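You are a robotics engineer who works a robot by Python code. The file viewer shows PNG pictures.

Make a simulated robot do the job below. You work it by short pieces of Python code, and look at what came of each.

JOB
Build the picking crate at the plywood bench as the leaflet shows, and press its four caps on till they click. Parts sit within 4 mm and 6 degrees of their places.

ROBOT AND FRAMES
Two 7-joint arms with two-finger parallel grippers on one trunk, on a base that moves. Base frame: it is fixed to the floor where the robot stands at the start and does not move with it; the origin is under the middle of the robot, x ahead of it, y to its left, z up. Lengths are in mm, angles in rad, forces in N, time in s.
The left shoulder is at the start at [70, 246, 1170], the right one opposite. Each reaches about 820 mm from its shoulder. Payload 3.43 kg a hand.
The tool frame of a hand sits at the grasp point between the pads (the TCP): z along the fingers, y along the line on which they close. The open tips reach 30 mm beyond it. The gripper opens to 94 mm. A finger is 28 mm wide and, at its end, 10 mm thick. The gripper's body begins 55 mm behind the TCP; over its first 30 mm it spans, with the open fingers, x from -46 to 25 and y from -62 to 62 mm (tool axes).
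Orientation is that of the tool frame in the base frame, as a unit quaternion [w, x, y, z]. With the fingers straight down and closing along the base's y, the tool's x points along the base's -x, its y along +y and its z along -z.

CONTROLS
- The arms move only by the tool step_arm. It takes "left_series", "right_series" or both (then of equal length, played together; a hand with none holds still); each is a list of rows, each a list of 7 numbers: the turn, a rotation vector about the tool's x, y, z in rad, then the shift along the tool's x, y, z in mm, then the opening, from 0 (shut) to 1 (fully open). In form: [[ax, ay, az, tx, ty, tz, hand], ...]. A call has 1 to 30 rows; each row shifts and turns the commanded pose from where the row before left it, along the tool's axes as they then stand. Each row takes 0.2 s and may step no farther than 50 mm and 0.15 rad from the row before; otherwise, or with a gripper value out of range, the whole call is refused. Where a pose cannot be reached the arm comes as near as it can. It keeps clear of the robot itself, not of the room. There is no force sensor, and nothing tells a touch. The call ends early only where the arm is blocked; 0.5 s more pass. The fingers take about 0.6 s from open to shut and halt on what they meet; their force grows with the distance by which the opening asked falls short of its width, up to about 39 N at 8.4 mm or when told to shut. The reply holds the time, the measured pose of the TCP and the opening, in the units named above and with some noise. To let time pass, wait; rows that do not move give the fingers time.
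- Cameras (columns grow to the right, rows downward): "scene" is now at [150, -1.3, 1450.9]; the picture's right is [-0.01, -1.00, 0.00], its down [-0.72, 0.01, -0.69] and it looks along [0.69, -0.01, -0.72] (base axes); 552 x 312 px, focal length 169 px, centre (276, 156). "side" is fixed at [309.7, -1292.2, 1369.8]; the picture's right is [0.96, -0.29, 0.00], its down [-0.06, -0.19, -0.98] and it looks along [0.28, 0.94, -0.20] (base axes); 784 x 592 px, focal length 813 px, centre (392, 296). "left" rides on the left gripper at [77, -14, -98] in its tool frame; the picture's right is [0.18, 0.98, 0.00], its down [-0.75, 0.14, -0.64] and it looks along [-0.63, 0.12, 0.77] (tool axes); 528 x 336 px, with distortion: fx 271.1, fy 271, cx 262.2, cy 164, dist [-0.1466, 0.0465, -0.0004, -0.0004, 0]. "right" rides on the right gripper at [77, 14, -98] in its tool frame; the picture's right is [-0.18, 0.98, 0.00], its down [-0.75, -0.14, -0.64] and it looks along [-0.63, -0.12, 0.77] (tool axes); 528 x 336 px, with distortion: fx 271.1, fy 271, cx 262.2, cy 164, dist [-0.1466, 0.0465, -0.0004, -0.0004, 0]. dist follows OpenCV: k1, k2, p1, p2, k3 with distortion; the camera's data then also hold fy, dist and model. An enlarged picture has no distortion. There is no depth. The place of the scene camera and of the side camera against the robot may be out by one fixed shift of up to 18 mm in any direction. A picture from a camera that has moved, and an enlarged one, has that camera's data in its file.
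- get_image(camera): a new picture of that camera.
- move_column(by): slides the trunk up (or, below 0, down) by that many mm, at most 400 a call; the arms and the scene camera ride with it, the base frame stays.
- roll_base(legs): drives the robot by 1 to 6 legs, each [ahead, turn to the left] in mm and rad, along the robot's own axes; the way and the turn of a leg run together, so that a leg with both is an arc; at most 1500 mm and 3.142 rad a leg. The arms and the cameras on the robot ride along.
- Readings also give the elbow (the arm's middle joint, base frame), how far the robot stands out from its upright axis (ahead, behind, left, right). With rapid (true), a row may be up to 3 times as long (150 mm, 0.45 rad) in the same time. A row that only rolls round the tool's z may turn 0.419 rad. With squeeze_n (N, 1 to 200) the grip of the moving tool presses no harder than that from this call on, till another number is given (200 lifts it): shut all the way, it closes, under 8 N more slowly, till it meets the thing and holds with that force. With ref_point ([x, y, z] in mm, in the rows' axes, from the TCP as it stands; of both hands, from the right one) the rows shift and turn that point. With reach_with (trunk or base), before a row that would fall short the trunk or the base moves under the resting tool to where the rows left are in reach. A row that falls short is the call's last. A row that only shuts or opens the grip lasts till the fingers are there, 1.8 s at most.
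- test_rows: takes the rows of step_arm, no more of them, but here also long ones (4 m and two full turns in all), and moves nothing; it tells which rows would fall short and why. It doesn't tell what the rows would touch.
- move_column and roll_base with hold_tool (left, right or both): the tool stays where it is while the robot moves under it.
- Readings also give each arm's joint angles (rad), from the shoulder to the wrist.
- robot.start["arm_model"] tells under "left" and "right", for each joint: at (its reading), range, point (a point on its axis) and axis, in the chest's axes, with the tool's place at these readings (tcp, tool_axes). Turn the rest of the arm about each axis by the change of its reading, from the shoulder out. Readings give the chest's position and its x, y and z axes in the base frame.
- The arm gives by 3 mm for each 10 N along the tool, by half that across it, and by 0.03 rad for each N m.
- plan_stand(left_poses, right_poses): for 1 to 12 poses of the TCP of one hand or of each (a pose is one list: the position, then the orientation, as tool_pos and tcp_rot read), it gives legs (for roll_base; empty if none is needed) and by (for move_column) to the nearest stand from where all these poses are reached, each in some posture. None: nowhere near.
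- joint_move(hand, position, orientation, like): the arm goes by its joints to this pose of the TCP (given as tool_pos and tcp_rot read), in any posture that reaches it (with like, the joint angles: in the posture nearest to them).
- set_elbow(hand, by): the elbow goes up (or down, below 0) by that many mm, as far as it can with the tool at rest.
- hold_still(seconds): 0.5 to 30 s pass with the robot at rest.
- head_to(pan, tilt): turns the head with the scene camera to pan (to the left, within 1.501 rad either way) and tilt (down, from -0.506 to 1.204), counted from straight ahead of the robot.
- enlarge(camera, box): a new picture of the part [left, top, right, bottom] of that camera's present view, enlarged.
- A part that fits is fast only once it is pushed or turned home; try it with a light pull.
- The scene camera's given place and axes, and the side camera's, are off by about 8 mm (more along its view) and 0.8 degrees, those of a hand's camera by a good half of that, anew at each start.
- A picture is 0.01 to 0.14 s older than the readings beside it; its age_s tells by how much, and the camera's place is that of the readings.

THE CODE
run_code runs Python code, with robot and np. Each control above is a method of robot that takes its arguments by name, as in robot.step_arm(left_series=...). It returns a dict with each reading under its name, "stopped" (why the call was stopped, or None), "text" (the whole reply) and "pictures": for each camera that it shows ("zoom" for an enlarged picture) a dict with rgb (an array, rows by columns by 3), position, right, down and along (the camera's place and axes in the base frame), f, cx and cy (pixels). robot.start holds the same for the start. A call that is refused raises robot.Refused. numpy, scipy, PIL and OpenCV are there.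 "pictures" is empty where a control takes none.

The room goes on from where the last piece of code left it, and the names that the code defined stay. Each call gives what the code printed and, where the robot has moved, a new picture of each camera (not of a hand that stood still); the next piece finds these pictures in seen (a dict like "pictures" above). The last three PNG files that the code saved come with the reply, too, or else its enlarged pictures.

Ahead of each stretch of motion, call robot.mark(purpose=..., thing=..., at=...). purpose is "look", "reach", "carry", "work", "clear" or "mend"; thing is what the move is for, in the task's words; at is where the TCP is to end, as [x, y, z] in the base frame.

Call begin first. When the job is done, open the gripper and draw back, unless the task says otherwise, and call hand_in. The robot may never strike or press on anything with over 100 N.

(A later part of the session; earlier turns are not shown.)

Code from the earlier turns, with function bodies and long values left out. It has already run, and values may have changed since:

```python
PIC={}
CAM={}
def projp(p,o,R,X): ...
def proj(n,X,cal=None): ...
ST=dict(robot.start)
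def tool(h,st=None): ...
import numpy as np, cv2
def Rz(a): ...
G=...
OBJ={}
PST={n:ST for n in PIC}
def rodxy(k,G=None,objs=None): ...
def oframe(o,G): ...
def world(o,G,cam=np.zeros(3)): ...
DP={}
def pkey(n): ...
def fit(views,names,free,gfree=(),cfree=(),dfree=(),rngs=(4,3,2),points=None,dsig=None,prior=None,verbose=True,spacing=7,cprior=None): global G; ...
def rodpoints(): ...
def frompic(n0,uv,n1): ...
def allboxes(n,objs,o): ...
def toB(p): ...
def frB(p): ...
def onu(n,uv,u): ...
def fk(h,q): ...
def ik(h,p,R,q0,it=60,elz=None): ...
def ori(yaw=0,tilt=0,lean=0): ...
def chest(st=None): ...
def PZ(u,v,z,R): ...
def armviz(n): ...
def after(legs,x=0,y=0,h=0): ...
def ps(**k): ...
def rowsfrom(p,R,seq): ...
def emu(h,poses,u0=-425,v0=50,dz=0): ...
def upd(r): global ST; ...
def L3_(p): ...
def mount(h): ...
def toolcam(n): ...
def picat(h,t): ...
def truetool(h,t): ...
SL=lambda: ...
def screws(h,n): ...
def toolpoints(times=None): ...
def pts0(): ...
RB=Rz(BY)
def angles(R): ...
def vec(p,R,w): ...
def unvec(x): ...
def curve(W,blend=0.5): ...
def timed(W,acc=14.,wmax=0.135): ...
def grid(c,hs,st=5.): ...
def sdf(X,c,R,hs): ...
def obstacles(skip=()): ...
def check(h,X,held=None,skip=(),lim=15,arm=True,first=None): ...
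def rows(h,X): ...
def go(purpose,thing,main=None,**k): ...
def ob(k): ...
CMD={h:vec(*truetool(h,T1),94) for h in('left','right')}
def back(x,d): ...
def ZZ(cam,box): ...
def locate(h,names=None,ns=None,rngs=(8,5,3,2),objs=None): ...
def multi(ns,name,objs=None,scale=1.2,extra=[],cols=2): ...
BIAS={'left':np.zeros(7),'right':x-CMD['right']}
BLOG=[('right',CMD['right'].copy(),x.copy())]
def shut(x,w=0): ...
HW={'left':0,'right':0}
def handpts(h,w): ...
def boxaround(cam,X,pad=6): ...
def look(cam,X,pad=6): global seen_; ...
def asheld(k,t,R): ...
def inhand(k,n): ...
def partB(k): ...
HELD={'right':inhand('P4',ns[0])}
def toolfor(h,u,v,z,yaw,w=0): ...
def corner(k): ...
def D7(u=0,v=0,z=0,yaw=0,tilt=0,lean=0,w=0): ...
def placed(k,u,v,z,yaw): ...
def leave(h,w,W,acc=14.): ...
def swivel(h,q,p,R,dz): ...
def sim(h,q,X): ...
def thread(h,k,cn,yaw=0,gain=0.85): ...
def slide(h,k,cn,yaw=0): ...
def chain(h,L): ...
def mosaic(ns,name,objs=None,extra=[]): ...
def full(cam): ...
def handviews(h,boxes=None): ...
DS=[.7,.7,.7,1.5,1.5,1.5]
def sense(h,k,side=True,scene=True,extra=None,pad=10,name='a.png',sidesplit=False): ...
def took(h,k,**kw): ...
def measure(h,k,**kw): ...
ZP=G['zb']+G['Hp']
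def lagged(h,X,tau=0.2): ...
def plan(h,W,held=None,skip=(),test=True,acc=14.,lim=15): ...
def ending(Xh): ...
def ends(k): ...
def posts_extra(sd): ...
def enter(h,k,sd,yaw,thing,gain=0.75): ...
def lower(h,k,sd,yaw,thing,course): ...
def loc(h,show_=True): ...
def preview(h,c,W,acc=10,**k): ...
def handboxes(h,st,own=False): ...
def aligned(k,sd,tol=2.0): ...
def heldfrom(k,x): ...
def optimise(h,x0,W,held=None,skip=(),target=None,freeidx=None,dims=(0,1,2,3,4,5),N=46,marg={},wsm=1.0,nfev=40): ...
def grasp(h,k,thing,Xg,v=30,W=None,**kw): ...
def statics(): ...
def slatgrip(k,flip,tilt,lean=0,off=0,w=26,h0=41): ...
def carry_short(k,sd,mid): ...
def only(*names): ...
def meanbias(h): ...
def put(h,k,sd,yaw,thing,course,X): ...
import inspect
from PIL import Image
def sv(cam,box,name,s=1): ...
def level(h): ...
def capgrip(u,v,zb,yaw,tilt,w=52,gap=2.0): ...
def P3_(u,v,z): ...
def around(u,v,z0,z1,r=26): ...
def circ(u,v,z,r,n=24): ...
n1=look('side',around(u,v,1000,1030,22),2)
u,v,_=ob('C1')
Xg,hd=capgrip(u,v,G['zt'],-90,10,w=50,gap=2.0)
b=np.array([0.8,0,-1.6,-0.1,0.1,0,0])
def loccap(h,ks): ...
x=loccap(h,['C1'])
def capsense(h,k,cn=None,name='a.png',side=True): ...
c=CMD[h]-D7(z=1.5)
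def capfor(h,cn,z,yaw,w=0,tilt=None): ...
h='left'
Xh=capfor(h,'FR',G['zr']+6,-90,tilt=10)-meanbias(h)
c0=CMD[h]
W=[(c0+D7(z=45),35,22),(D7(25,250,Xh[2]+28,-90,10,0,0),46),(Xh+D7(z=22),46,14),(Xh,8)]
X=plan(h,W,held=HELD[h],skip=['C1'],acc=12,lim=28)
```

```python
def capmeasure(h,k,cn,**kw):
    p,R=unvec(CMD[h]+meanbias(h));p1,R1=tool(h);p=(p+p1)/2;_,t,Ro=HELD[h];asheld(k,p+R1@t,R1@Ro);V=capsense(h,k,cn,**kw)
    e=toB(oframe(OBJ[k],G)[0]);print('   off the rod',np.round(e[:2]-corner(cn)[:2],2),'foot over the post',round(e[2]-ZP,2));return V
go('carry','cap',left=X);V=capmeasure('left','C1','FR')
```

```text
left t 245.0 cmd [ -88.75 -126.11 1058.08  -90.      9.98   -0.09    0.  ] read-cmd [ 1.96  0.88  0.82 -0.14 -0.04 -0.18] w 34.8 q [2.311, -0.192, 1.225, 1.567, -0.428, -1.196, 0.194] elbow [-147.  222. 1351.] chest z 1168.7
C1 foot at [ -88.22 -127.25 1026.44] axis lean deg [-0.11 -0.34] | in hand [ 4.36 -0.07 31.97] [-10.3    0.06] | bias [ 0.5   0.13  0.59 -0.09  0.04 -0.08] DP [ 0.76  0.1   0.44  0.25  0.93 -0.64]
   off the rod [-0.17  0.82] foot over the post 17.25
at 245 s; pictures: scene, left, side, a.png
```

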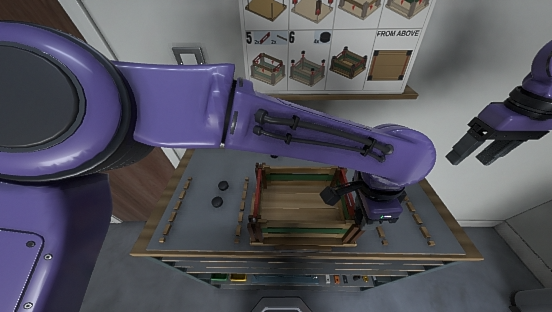

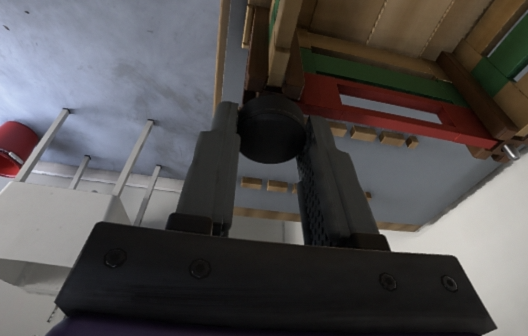

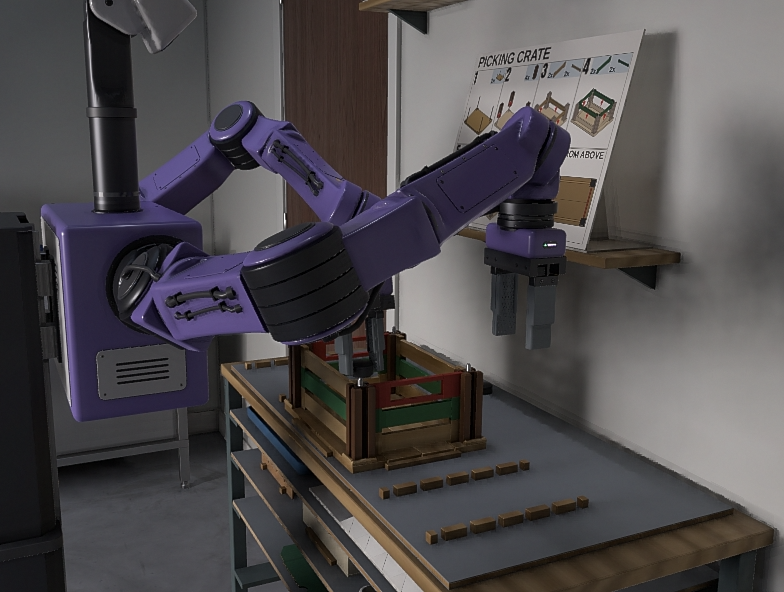

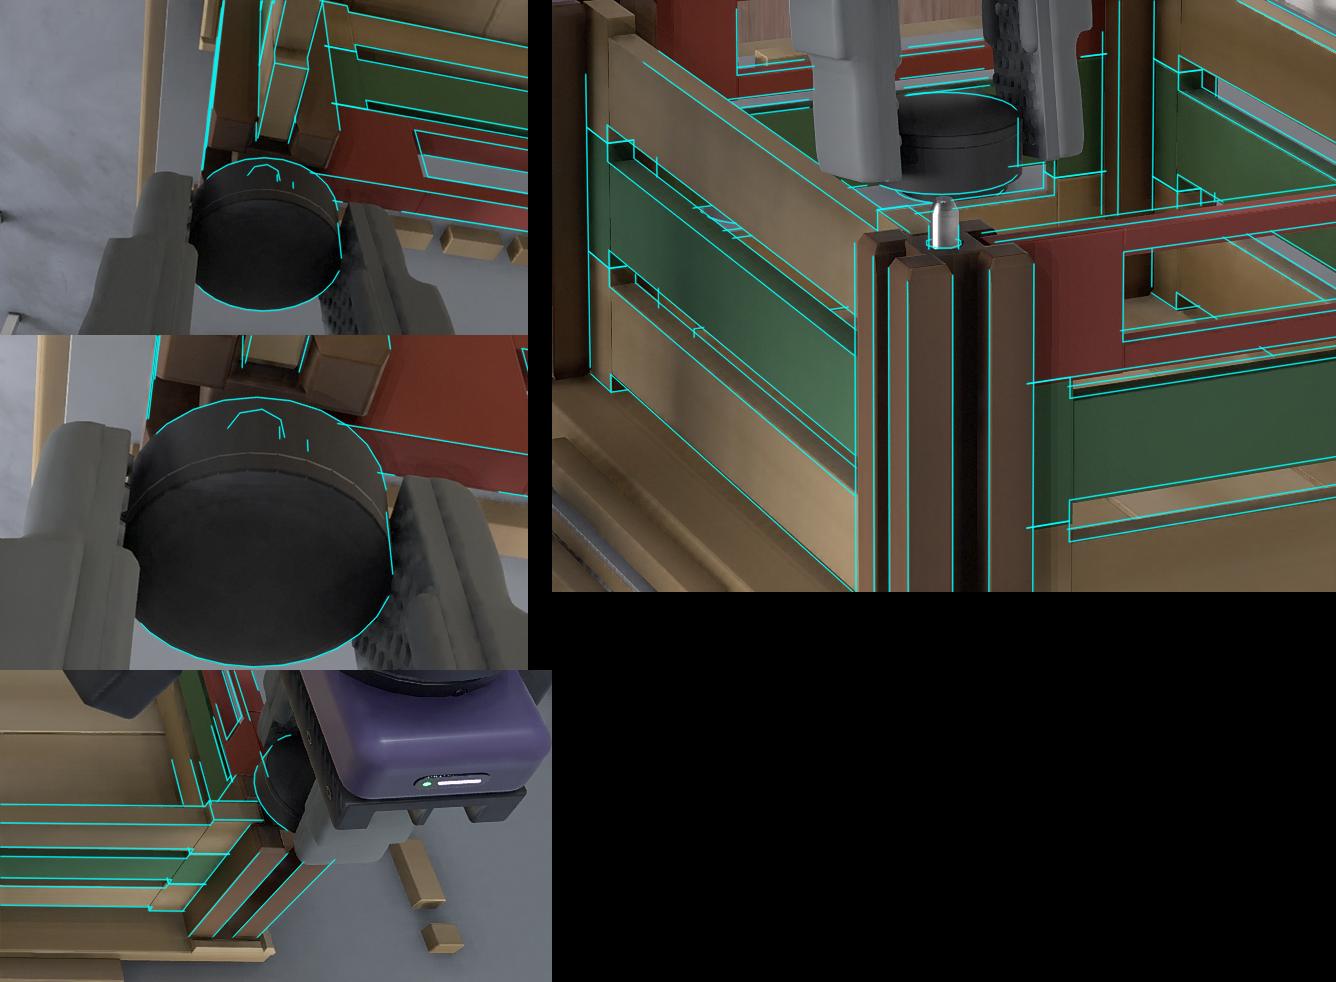

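```python
h='left';c0=CMD[h].copy();Xt=c0+D7(u=0.1,v=-0.7,z=-17.0)
X=np.array([np.r_[Xt[:2],c0[2]+(Xt[2]-c0[2])*f,Xt[3:]] for f in(.12,.32,.55,.78,1)])
go('work','cap',left=X);V=capmeasure(h,'C1','FR')
```

```text
left t 246.2 cmd [ -88.65 -126.81 1041.08  -90.      9.98   -0.09    0.  ] read-cmd [ 1.11 -0.13  2.02 -0.12  0.19  0.09] w 34.8 q [2.292, -0.209, 1.201, 1.573, -0.45, -1.155, 0.183] elbow [-145.  217. 1345.] chest z 1169.4
C1 foot at [ -88.47 -127.56 1010.84] axis lean deg [-0.44 -1.61] | in hand [ 4.85 -0.17 31.28] [-11.54  -0.42] | bias [ 0.34 -0.09  1.4  -0.06  0.03  0.06] DP [ 0.77 -0.53 -0.41  0.64  0.88 -0.59]
   off the rod [-0.42  0.52] foot over the post 1.66
at 246 s; pictures: scene, left, side, a.png
```

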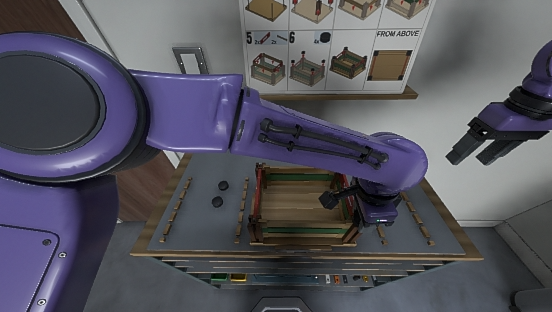

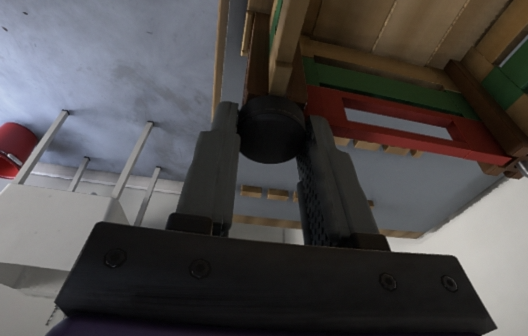

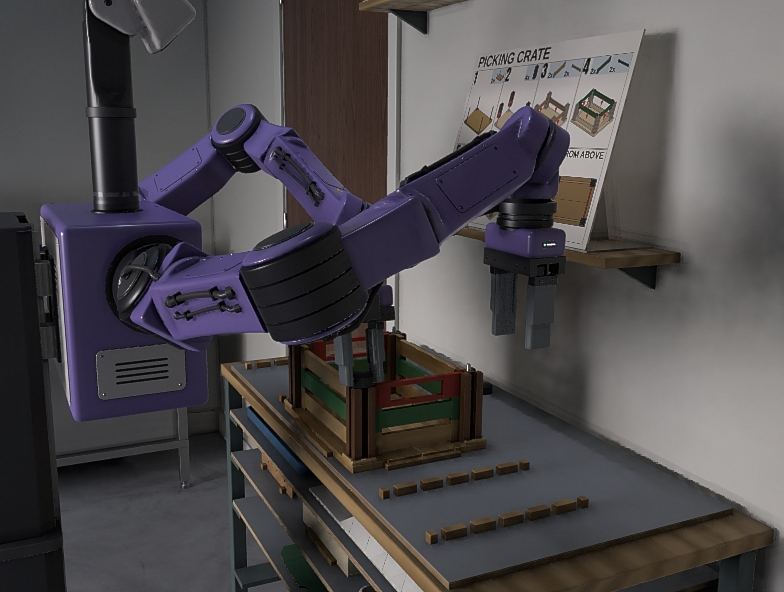

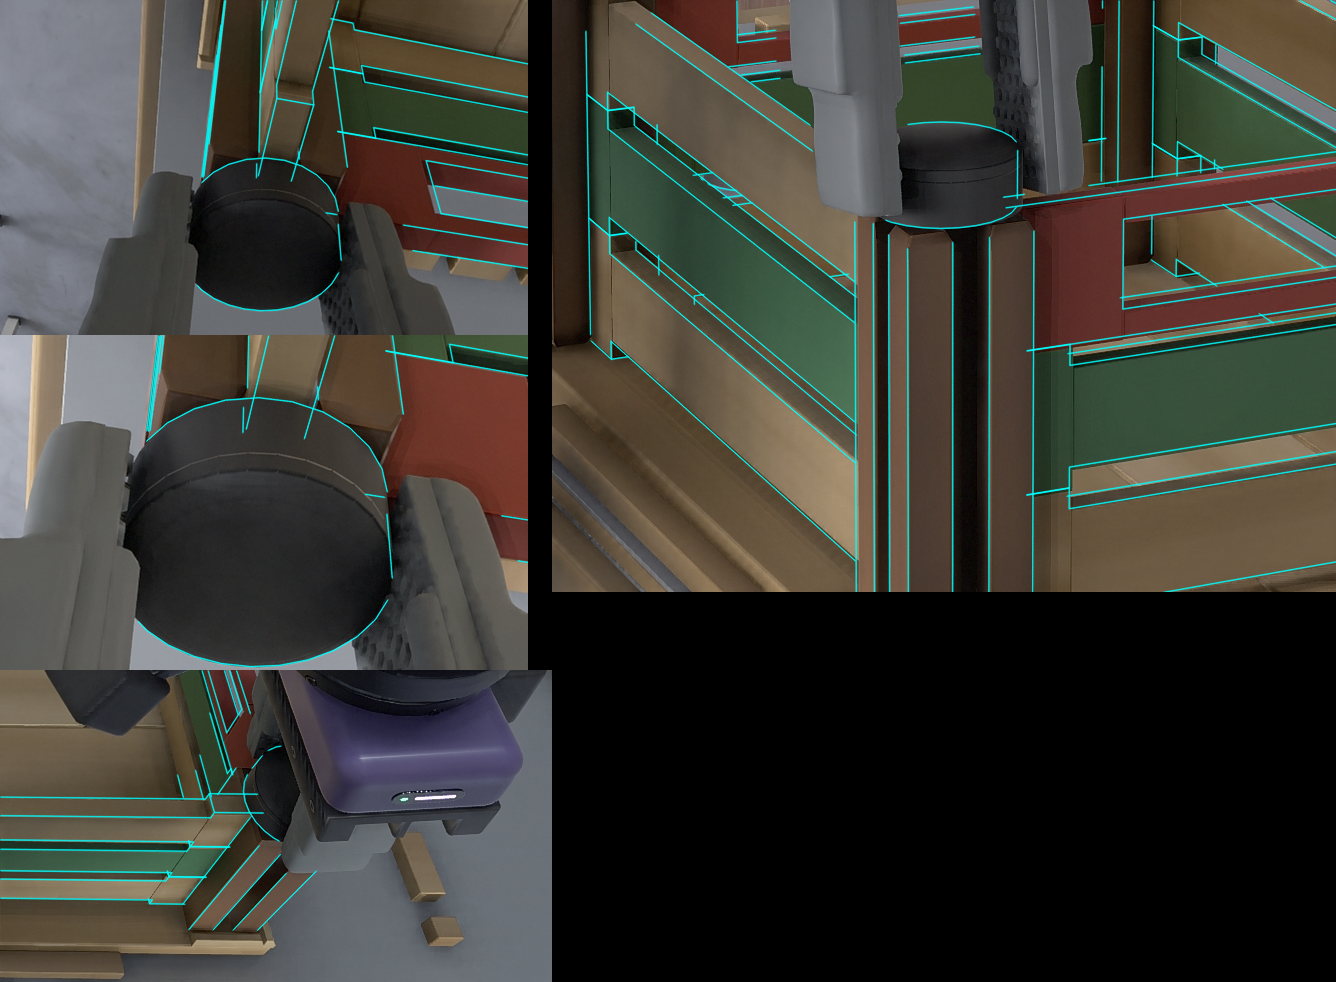

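```python
def cz(cn):
    return look('side',around(*corner(cn)[:2],990,1035,20),2)
def strip(ns,name,half=(150,130),s=2,gam=0.55,cols=2):
    ims=[]
    for n in ns:
        a=PIC[n]['rgb'];H_,W_=a.shape[:2];a=a[H_//2-half[1]:H_//2+half[1],W_//2-half[0]:W_//2+half[0]]
        ims.append(np.asarray(Image.fromarray((255*(a/255.)**gam).astype('uint8')).resize((2*half[0]*s,2*half[1]*s),Image.BICUBIC)))
    while len(ims)%cols: ims.append(ims[0]*0)
    Image.fromarray(np.vstack([np.hstack(ims[i:i+cols]) for i in range(0,len(ims),cols)])).save(name)
R1=[cz('FR')];Hh=[ZZ('left',[215,80,330,165])];c1=CMD[h].copy()
X=np.array([c1+D7(v=-0.7,z=-8.5)*f for f in(.25,.5,.75,1,1)])
go('work','cap',left=X);R1.append(cz('FR'));Hh.append(ZZ('left',[215,80,330,165]));V=capmeasure(h,'C1','FR');strip(R1,'b.png');strip(Hh,'c.png',half=(264,168),s=1)
```

```text
left t 247.4 cmd [ -88.65 -127.51 1032.58  -90.      9.98   -0.09    0.  ] read-cmd [-0.21  1.27  9.02  0.03  0.36 -0.05] w 34.8 q [2.271, -0.206, 1.21, 1.571, -0.475, -1.161, 0.199] elbow [-139.  216. 1342.] chest z 1170.3
C1 foot at [ -88.81 -128.17 1008.89] axis lean deg [-0.45 -0.13] | in hand [ 4.21 -0.05 32.14] [-10.38  -0.4 ] | bias [-0.15  0.95  8.68  0.04  0.33  0.03] DP [ 1.06 -0.52  0.08  0.25  1.01 -0.11]
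   off the rod [-0.76 -0.1 ] foot over the post -0.3
at 247 s; pictures: scene, side, a.png, b.png, c.png
```

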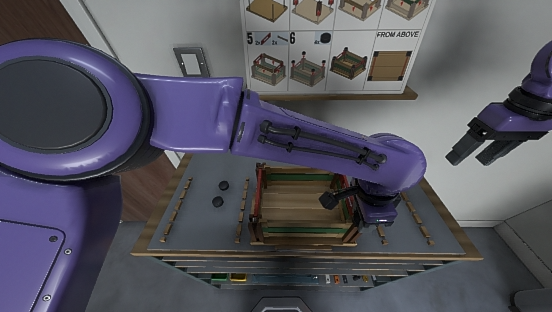

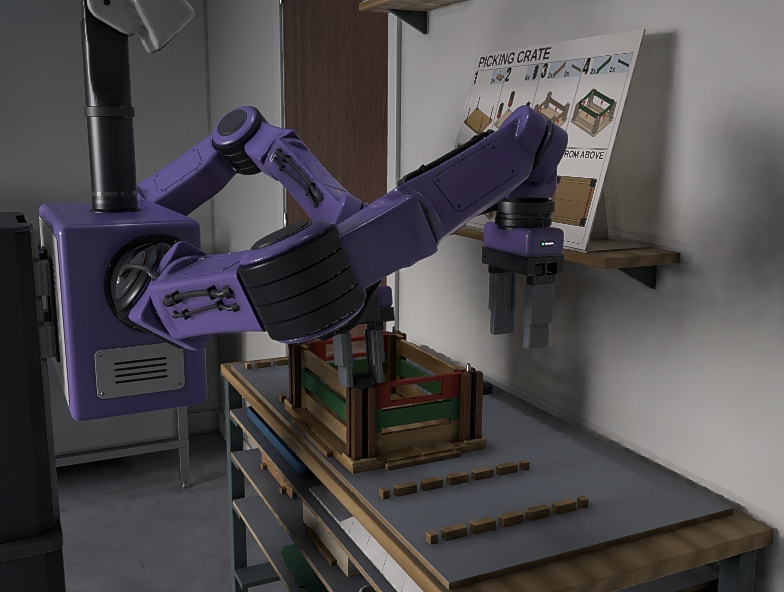

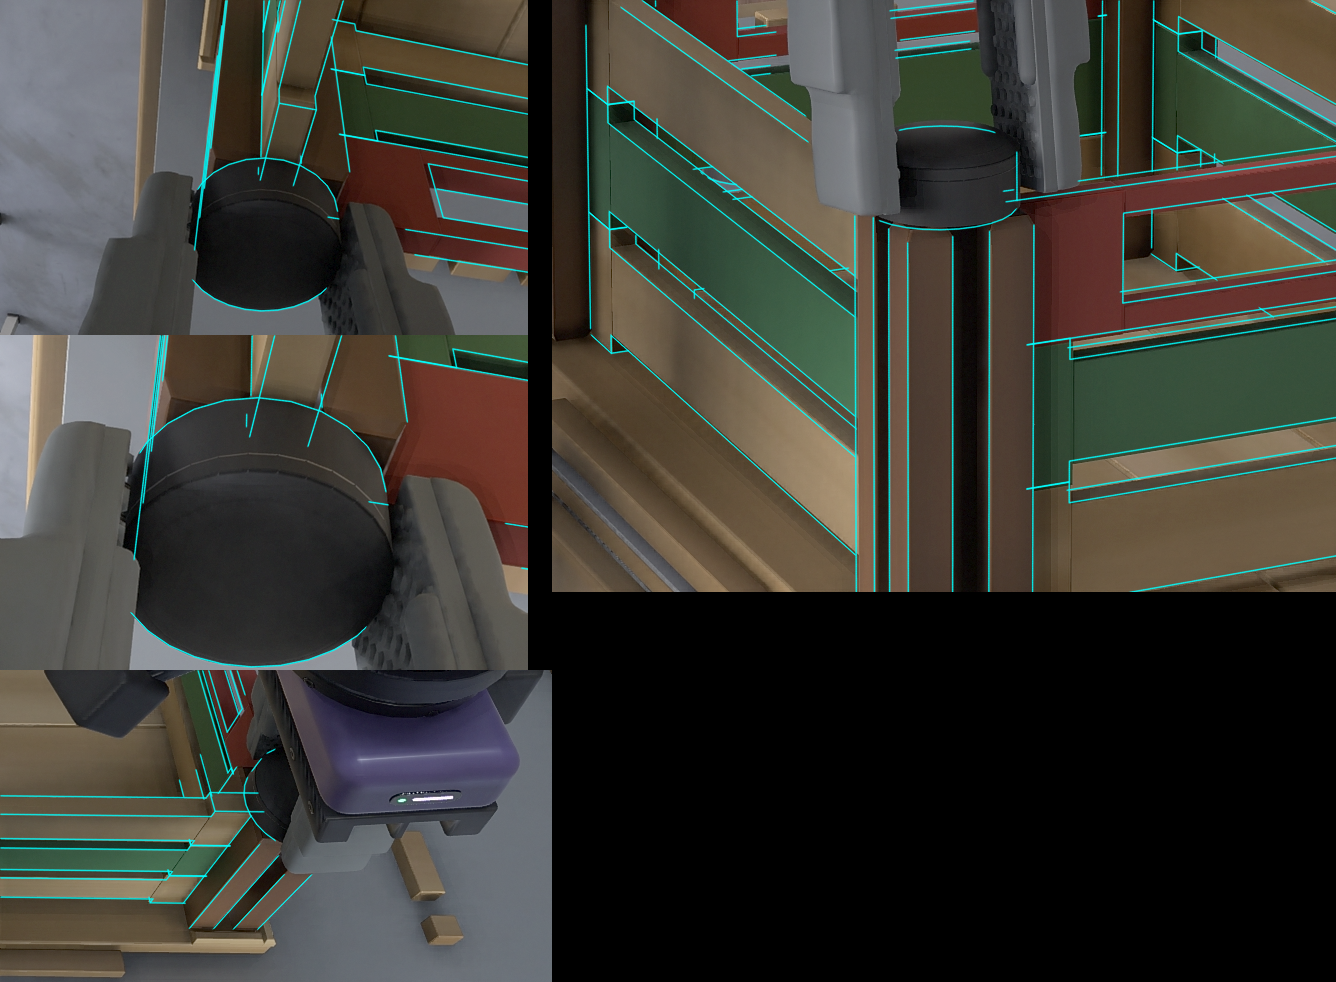

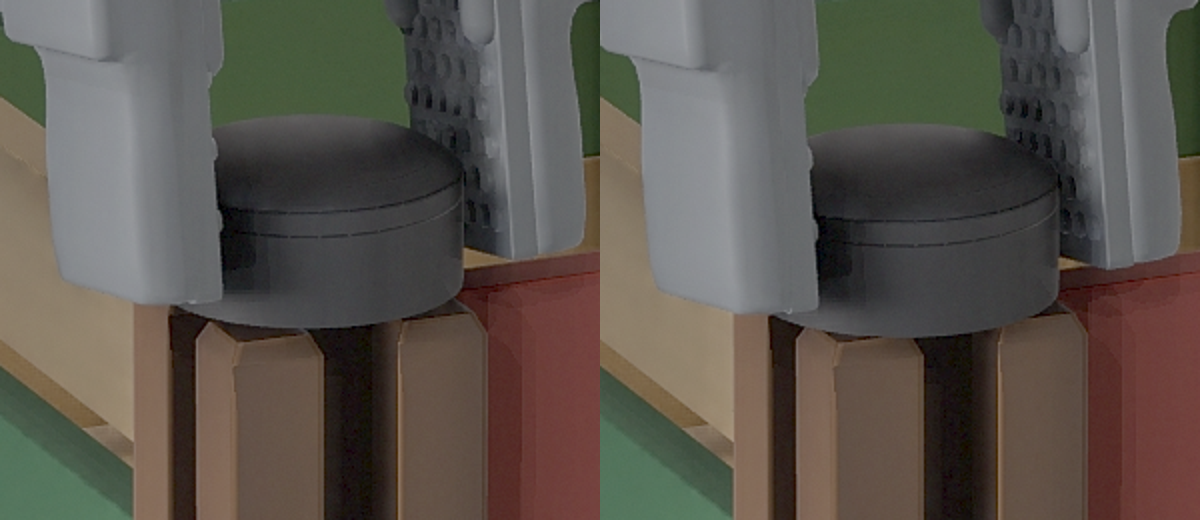

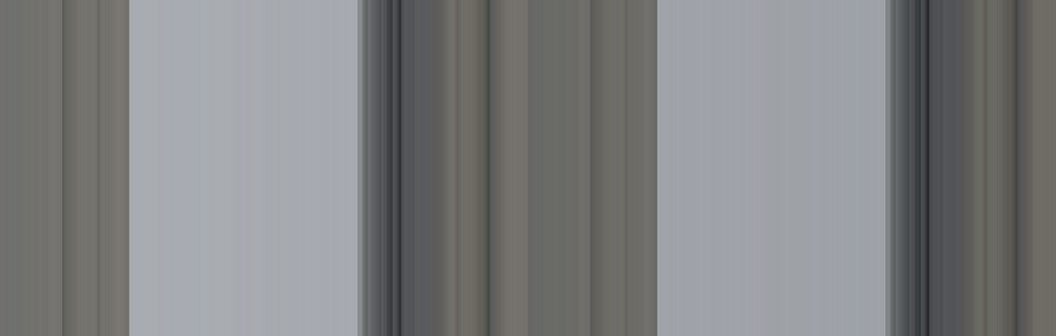

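```python
del BLOG[-2:]
c2=CMD[h].copy();X=np.array([c2+D7(v=-0.3,z=-3.5)*f for f in(.5,1)])
go('work','cap',left=X);R1.append(cz('FR'))
def shift(n0,n1,box):
    a=[cv2.GaussianBlur(PIC[n]['rgb'].astype(np.float32).mean(2),(0,0),1.0) for n in(n0,n1)];l,t,r,b=box
    T=a[0][t:b,l:r];m=cv2.matchTemplate(a[1][t-25:b+25,l-12:r+12],T,cv2.TM_CCOEFF_NORMED);i,j=np.unravel_index(m.argmax(),m.shape)
    sub=lambda y0,y1,y2:0.5*(y0-y2)/(y0-2*y1+y2)
    i2=i+(sub(m[i-1,j],m[i,j],m[i+1,j]) if 0<i<m.shape[0]-1 else 0);j2=j+(sub(m[i,j-1],m[i,j],m[i,j+1]) if 0<j<m.shape[1]-1 else 0)
    return np.round([j2-12,i2-25,m.max()],2)
import cv2
capbox=(360,215,475,290);postbox=(335,340,490,400)
for n in R1[1:]: print('cap',shift(R1[0],n,capbox),'post',shift(R1[0],n,(500,285,560,440)))
strip(R1,'b.png',cols=3,half=(120,120))
```

```text
left t 248.2 cmd [ -88.65 -127.81 1029.08  -90.      9.98   -0.09    0.  ] read-cmd [-0.29  1.69 12.32  0.01  0.46 -0.29] w 34.8 q [2.271, -0.206, 1.208, 1.573, -0.482, -1.154, 0.199] elbow [-140.  221. 1344.] chest z 1170.1
cap [-2.21  4.43  0.98] post [-1.04  2.29  0.97]
cap [-2.41  4.55  0.98] post [-0.91  2.28  0.97]
at 248 s; pictures: scene, side, b.png
```

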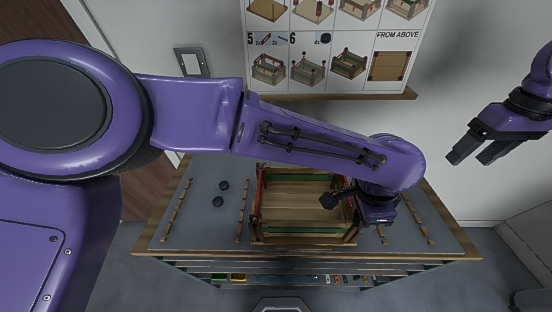

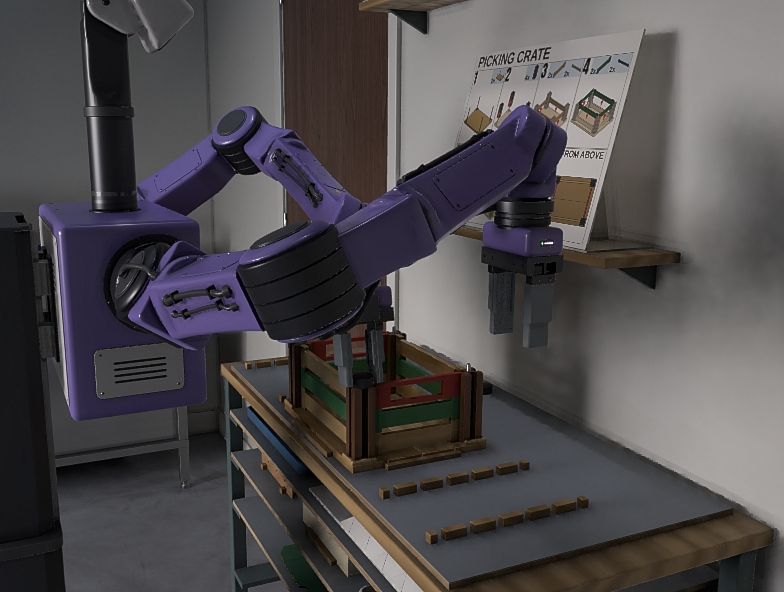

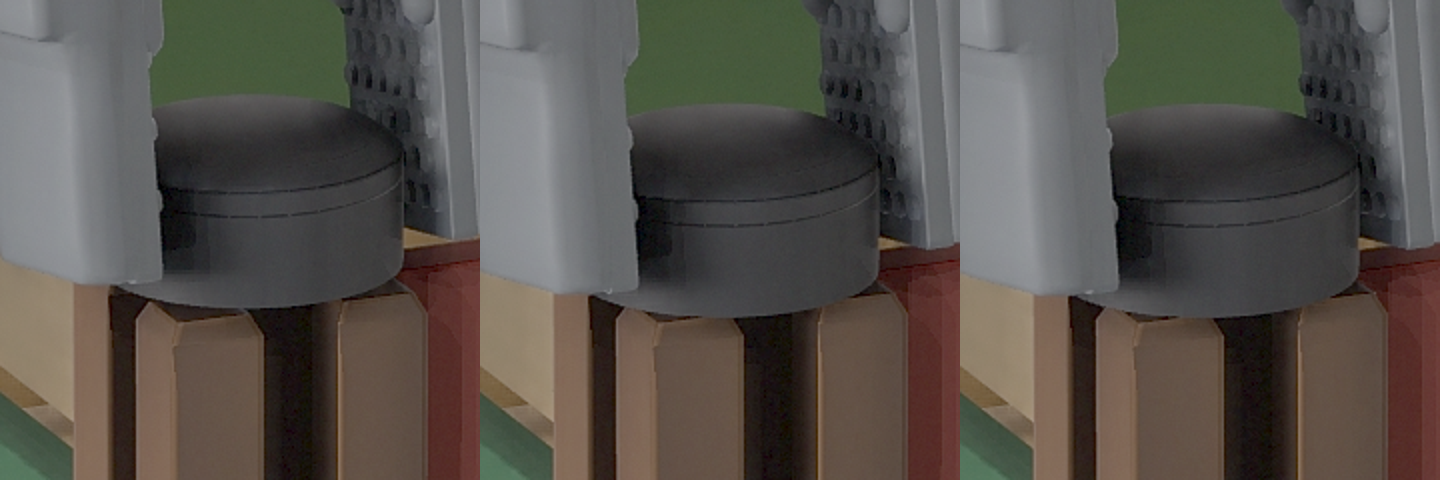

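```python
c3=CMD[h].copy();Xt=np.r_[-88.4,-127.0,1044.7,c3[3:]]
X=np.array([c3+(Xt-c3)*f for f in(.35,.7,.9,1)])
go('work','cap',left=X);R1.append(cz('FR'))
postbox=(325,335,480,400)
for n in R1[1:]: print('cap',shift(R1[0],n,capbox),'handle',shift(R1[0],n,(500,400,600,480)))
strip([R1[0],R1[2],R1[3]],'b.png',cols=3,half=(120,120))
n=look('side',np.array([frB([a,b,z]) for a in(-115,115) for b in(-155,155) for z in(888,1030)]),4);Image.fromarray((255*(PIC[n]['rgb']/255.)**.6).astype('uint8')).save('a.png')
```

```text
left t 249.5 cmd [ -88.4  -127.   1044.7   -90.      9.98   -0.09    0.  ] read-cmd [ 1.58  0.87 -1.9  -0.12  0.19  0.09] w 34.8 q [2.278, -0.202, 1.211, 1.574, -0.469, -1.162, 0.199] elbow [-143.  219. 1343.] chest z 1170.1
cap [-2.21  4.43  0.98] handle [0.16 0.07 1.  ]
cap [-2.41  4.55  0.98] handle [0.26 0.11 1.  ]
cap [4.75 0.15 0.99] handle [ 4.83 -3.25  0.98]
at 250 s; pictures: scene, right, side, b.png, a.png
```

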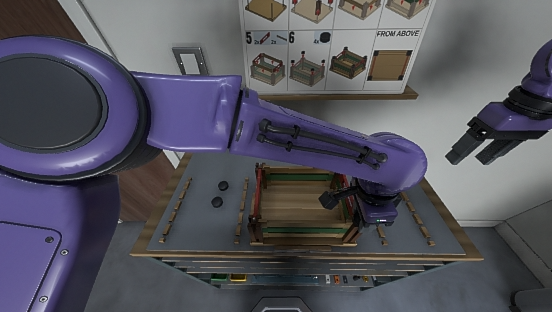

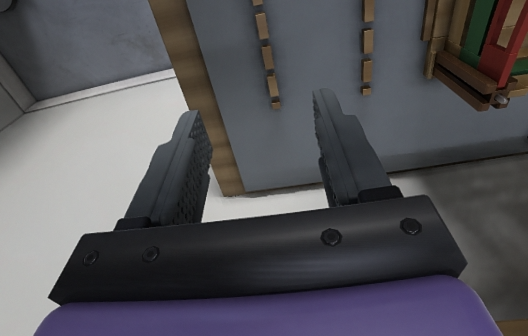

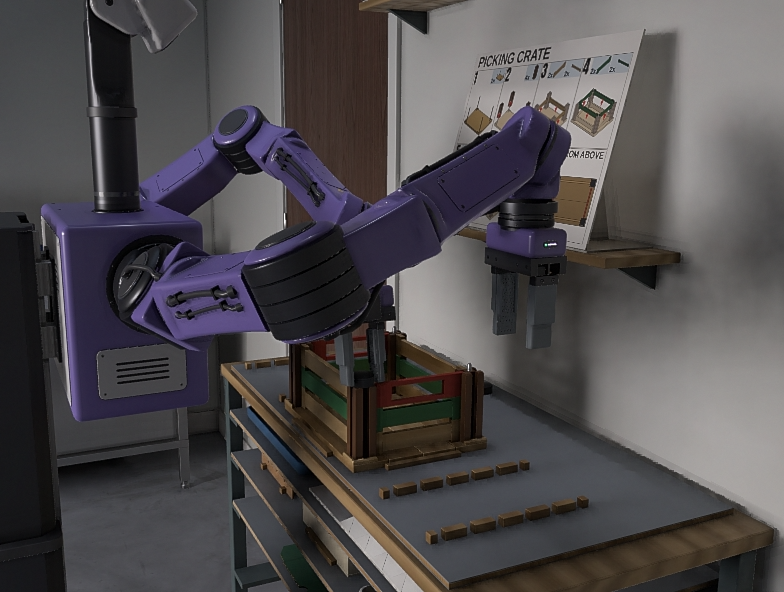

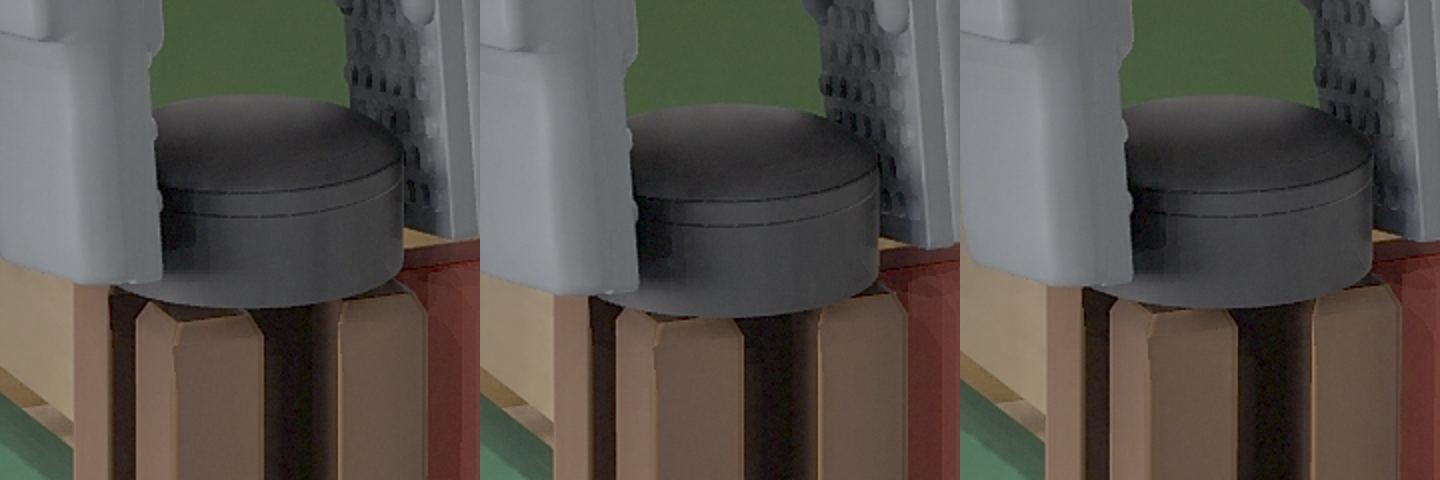

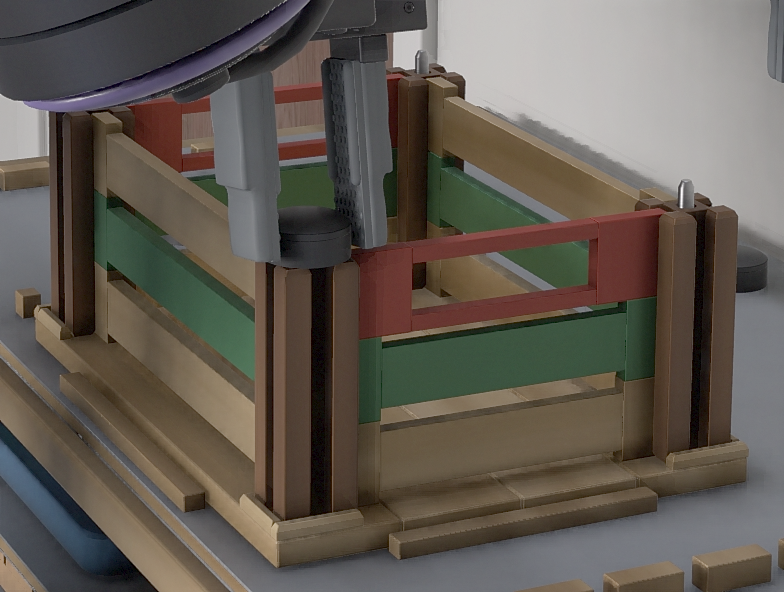

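```python
def capdone(h,k,cn,zneutral,up=38):
    placed(k,*corner(cn)[:2],ZP+0.2,0);c=CMD[h].copy();c[2]=zneutral;o=shut(c,48);HW[h]=0
    X=np.vstack([c,o,timed([(o,46),(o+D7(z=up),30)],acc=12)]);print(check(h,X[2:],None,(),12,first=o));go('clear','cap',**{h:X})
capdone('left','C1','FR',1041.2,40)
h='left';u,v,_=ob('C3');Xg,hd=capgrip(u,v,G['zt'],-90,15,w=50,gap=2.0);b=np.array([0.8,-0.3,-0.8,-0.1,0.1,0,0]);print(Xg,hd[1],meanbias(h))
W=[(D7(45,225,1088,-90,15,0,50),46),(Xg-b+D7(z=42),46,24),(Xg-b,14)]
X=plan(h,W,acc=11,lim=26);print(X.round(0))
```

```text
tip-h1 1.7@0.0, tip-C1 5.8@0.0, tip-P2 7.7@0.0 | ik err 0.0 q_end [ 2.33 -0.18  1.26  1.55 -0.39 -1.26  0.21]
left t 251.3 cmd [ -88.4  -127.   1081.2   -90.      9.98   -0.09   48.  ] read-cmd [ 1.92  1.12 -0.1  -0.12  0.19  0.09] w 48.1 q [2.33, -0.176, 1.255, 1.545, -0.386, -1.255, 0.201] elbow [-150.  225. 1357.] chest z 1170.2
[ 87.79 276.   922.38 -90.    15.     0.    50.  ] [ 6.29  0.   33.87] [ 0.66 -0.07  0.39 -0.02  0.02  0.05  0.  ]
left 17 rows: tip-mat 2.6@17.0, tip-C3 5.4@15.7, tip-C2 11.3@16.0, finger-C2 18.4@17.0, finger-C3 19.8@17.0, tip-C1 25.6@0.0 | ik err 0.1 q_end [ 1.96  0.85  0.89  1.72 -0.8  -1.18 -0.64]
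   lagged, before the end: tip-C1 25.6@0.0
   every row is in reach
[[ -86. -121. 1081.  -90.   10.   -0.   48.]
 [ -80. -105. 1082.  -90.   10.   -0.   48.]
 [ -70.  -78. 1082.  -90.   11.   -0.   48.]
 [ -56.  -41. 1082.  -90.   11.   -0.   48.]
 [ -39.    1. 1081.  -90.   12.   -0.   49.]
 [ -23.   44. 1080.  -90.   12.   -0.   49.]
 [  -6.   87. 1077.  -90.   13.   -0.   49.]
 [  11.  129. 1073.  -90.   14.   -0.   49.]
 [  28.  171. 1066.  -90.   14.   -0.   50.]
 [  45.  211. 1056.  -90.   15.   -0.   50.]
 [  59.  239. 1041.  -90.   15.   -0.   50.]
 [  67.  252. 1022.  -90.   15.    0.   50.]
 [  77.  264.  994.  -90.   15.    0.   50.]
 [  85.  274.  964.  -90.   15.    0.   50.]
 [  87.  276.  944.  -90.   15.    0.   50.]
 [  87.  276.  930.  -90.   15.    0.   50.]
 [  87.  276.  923.  -90.   15.    0.   50.]]
at 251 s; pictures: scene, left, side
```

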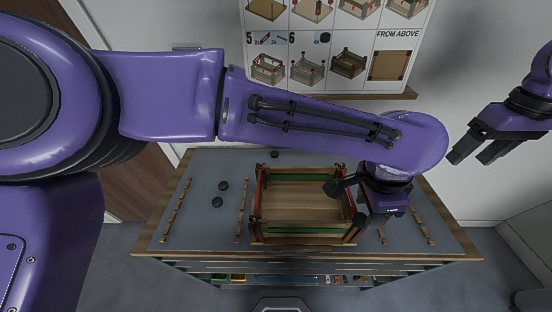

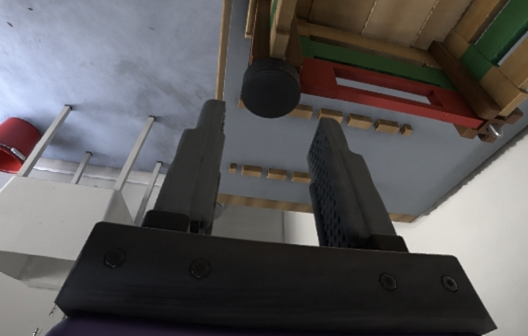

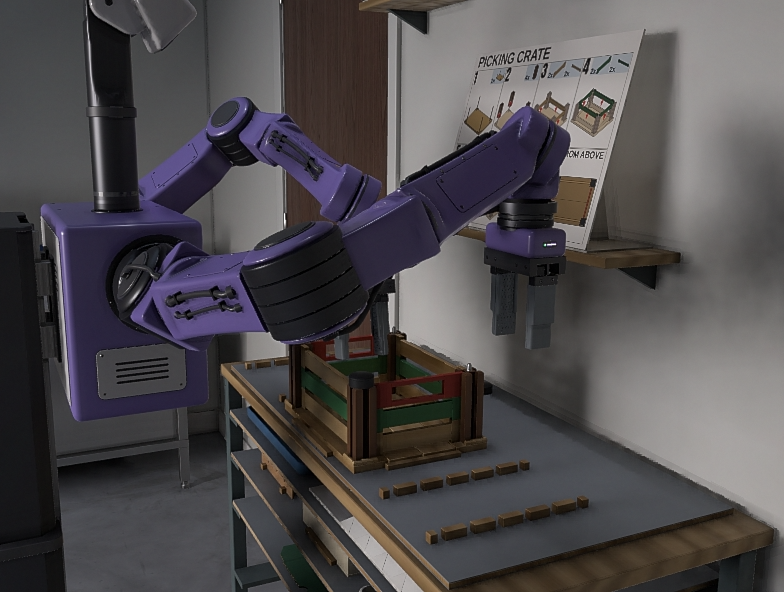

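```python
R1.append(cz('FR'));print('cap',shift(R1[0],R1[-1],(360,225,470,300)),'handle',shift(R1[0],R1[-1],(500,400,600,480)),'post',shift(R1[0],R1[-1],postbox))
W=[(D7(45,225,1088,-90,15,0,50),46),(Xg-b+D7(z=42),46,24),(Xg-b+D7(z=2),12)]
X=plan(h,W,acc=11,lim=10);go('reach','cap',left=X);x=loccap(h,['C3','C2']);print('off',x-Xg)
```

```text
cap [-4.85  4.31  0.15] handle [6.72 0.01 1.  ] post [6.73 0.18 0.99]
left 18 rows: tip-mat 4.6@18.0, tip-C3 5.4@17.0 | ik err 0.1 q_end [ 1.96  0.85  0.89  1.72 -0.8  -1.19 -0.64]
   lagged, before the end: 
   every row is in reach
left t 255.4 cmd [ 86.99 276.3  925.18 -89.9   14.9    0.    50.  ] read-cmd [ 2.2   0.82 -0.08 -0.17  0.    0.02] w 50.0 q [1.95, 0.855, 0.906, 1.71, -0.803, -1.196, -0.637] elbow [-167.  505. 1232.] chest z 1170.6
true [ 87.08 276.53 924.05 -89.99  14.84   0.04  50.  ] bias [ 0.09  0.23 -1.13 -0.09 -0.06  0.04  0.  ] [-0.05 -0.96 -0.07 -0.35  1.29 -0.73]
off [-0.71  0.53  1.67  0.01 -0.16  0.04  0.  ]
at 255 s; pictures: scene, left, side, a.png
```

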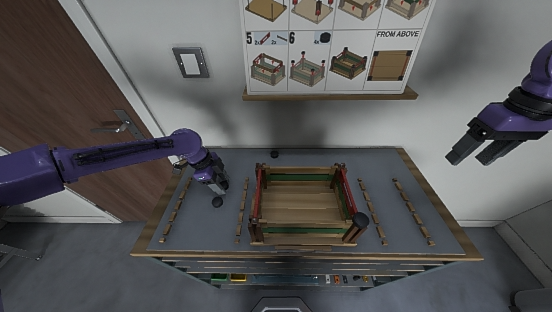

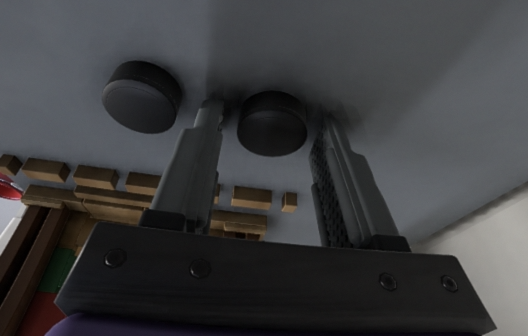

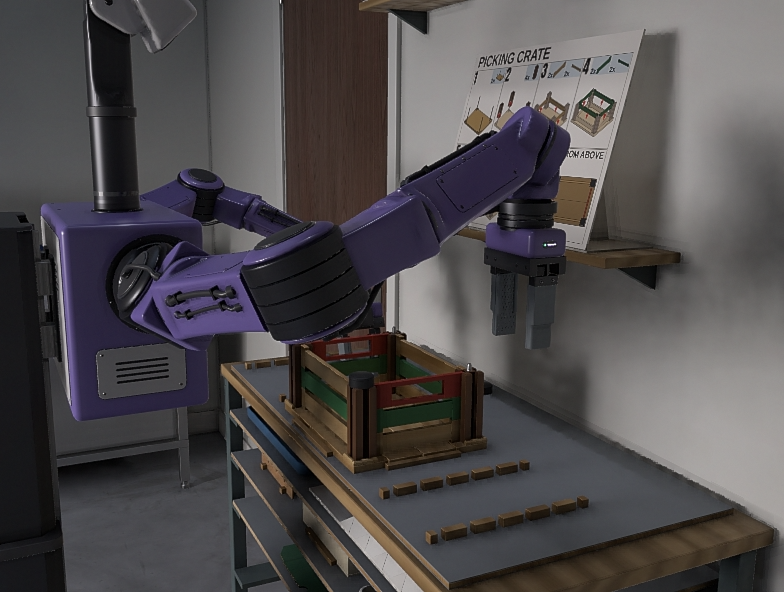

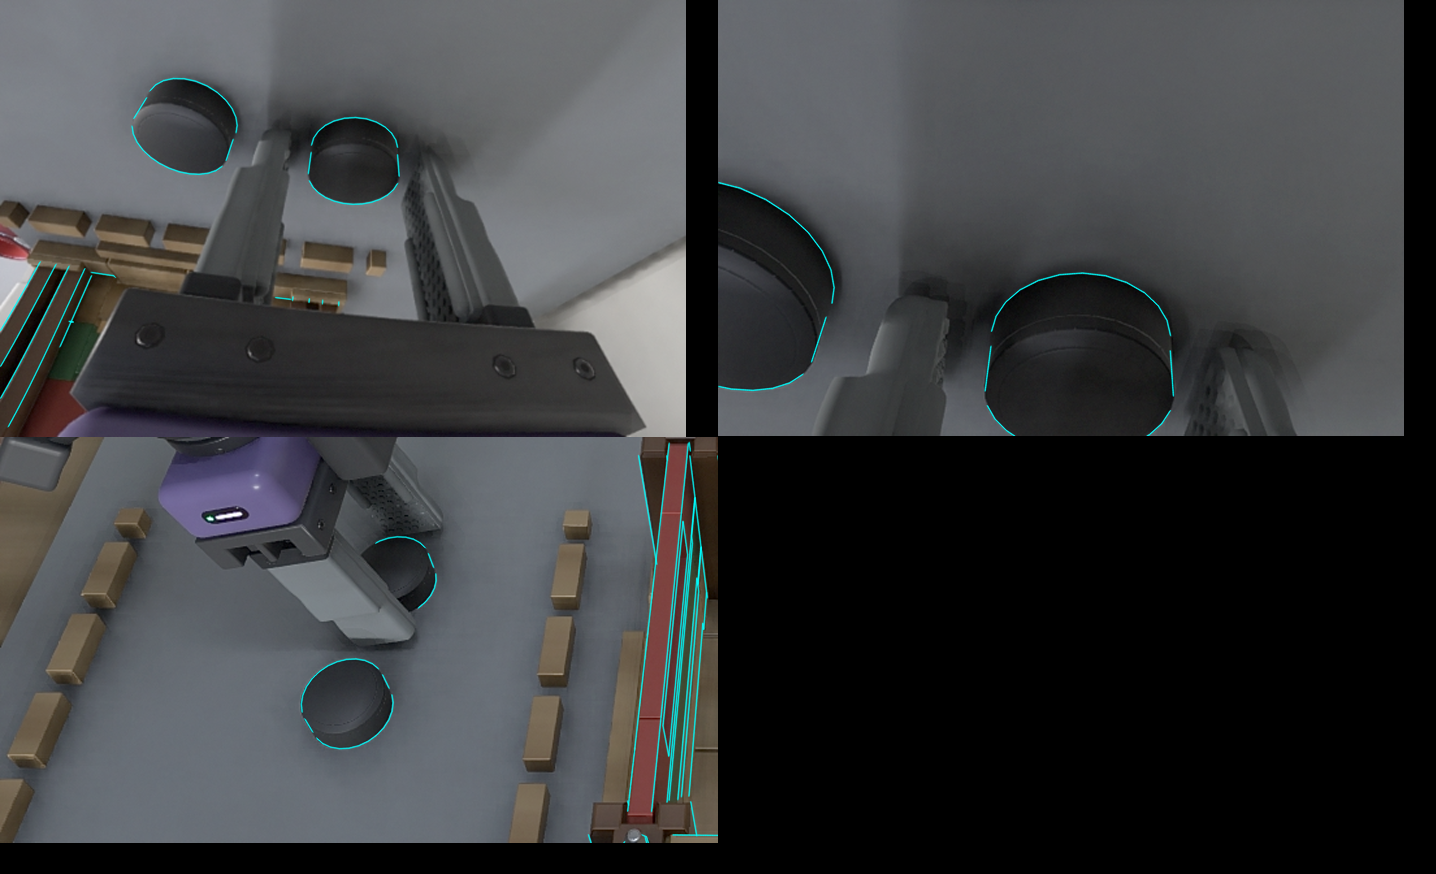

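```python
S_=[n for n in PIC if CAM.get(n)=='side' and n.startswith('z')][-16:]
for n in S_: print(n,round(PIC[n]['f']),round(PIC[n]['cx']),round(PIC[n]['cy']),round(PST[n]['time'],1) if 'time' in PST[n] else list(PST[n])[:5])
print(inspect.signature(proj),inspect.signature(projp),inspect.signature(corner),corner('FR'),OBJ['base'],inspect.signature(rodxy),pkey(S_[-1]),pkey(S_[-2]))
```

```text
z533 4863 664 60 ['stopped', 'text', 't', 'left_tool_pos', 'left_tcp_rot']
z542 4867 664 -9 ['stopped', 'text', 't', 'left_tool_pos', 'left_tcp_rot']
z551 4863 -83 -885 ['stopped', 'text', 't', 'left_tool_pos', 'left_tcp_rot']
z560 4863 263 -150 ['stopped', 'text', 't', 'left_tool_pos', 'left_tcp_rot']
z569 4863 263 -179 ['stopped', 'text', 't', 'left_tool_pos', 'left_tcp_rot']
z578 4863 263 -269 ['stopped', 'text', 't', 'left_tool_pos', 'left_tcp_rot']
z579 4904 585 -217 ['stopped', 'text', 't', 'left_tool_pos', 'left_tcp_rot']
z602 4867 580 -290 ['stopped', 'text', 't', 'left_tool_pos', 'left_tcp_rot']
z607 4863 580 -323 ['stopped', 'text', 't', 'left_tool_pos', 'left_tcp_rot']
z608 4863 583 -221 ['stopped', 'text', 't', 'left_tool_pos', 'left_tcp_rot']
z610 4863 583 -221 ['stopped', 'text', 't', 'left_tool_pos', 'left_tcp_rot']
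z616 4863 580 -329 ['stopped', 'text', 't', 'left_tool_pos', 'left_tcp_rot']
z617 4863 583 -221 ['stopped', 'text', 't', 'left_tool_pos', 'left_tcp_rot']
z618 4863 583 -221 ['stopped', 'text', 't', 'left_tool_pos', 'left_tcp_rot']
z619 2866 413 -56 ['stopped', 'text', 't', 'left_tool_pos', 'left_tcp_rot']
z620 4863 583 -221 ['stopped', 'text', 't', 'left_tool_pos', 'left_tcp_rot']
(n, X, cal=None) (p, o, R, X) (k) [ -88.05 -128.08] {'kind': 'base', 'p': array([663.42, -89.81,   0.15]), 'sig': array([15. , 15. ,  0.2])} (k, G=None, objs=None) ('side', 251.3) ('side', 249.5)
at 255 s; pictures: none, as the robot has not moved
```

```python
def sameside(n0):
    p=PIC[n0];s=p['f']/813.;l=392-p['cx']/s;t=296-p['cy']/s;return ZZ('side',[float(l),float(t),float(l+784/s),float(t+592/s)])
def crateshift(n0,cs=('FR','BR','BL'),base=None):
    n1=sameside(n0);p0,p1=PIC[n0],PIC[n1];print([round(p[k],1) for p in(p0,p1) for k in('f','cx','cy')])
    A=[];b_=[]
    for cn in cs:
        c=corner(cn)[:2];P=np.array([frB([c[0],c[1],1013.]),frB([c[0]+1,c[1],1013.]),frB([c[0],c[1]+1,1013.])]);q=proj(n0,P);q=np.array(q)[:,:2];q1=np.array(proj(n1,P))[:,:2]
        x,y=q[0].round().astype(int);box=(max(x-45,13),y+18,min(x+45,770),y+62) if cn=='FR' else (max(x-40,13),max(y-32,26),min(x+40,770),y+40)
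        s=shift(n0,n1,box);d=s[:2]-(q1[0]-q[0]);J=(q[1:]-q[0]).T;print(cn,q[0].round(),s,d.round(2))
        A.append(J@np.array([[1,0,-c[1]],[0,1,c[0]]]));b_.append(d)
    A=np.vstack(A);b_=np.concatenate(b_);z=np.linalg.lstsq(A,b_,rcond=None)[0];print('shift u,v',z[:2].round(2),'turn deg',np.degrees(z[2]).round(2),'res px',(A@z-b_).round(2));return z,n1
z_,n1=crateshift('z578');strip(['z578',n1],'b.png',half=(392,296),s=1)
```

```text
[4863.1, 263.4, -269.1, 4830.2, 267.3, -259.3]
FR [ 75. 248.] [12.   16.67  0.56] [ 6.82 10.37]
BR [721. 161.] [5.05 6.21 0.84] [ 4.25 -0.68]
Traceback (most recent call last):
  File "code141", line 12, in <module>
    z_,n1=crateshift('z578');strip(['z578',n1],'b.png',half=(392,296),s=1)
          ~~~~~~~~~~^^^^^^^^
  File "code141", line 9, in crateshift
    s=shift(n0,n1,box);d=s[:2]-(q1[0]-q[0]);J=(q[1:]-q[0]).T;print(cn,q[0].round(),s,d.round(2))
  File "code136", line 6, in shift
    T=a[0][t:b,l:r];m=cv2.matchTemplate(a[1][t-25:b+25,l-12:r+12],T,cv2.TM_CCOEFF_NORMED);i,j=np.unravel_index(m.argmax(),m.shape)
                      ~~~~~~~~~~~~~~~~~^^^^^^^^^^^^^^^^^^^^^^^^^^^^^^^^^^^^^^^^^^^^^^^^^^
cv2.error: OpenCV(4.12.0) /io/opencv/modules/imgproc/src/templmatch.cpp:1179: error: (-215:Assertion failed) _img.size().height <= _templ.size().height && _img.size().width <= _templ.size().width in function 'matchTemplate'
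at 255 s; pictures: 1193_zoom.png
```

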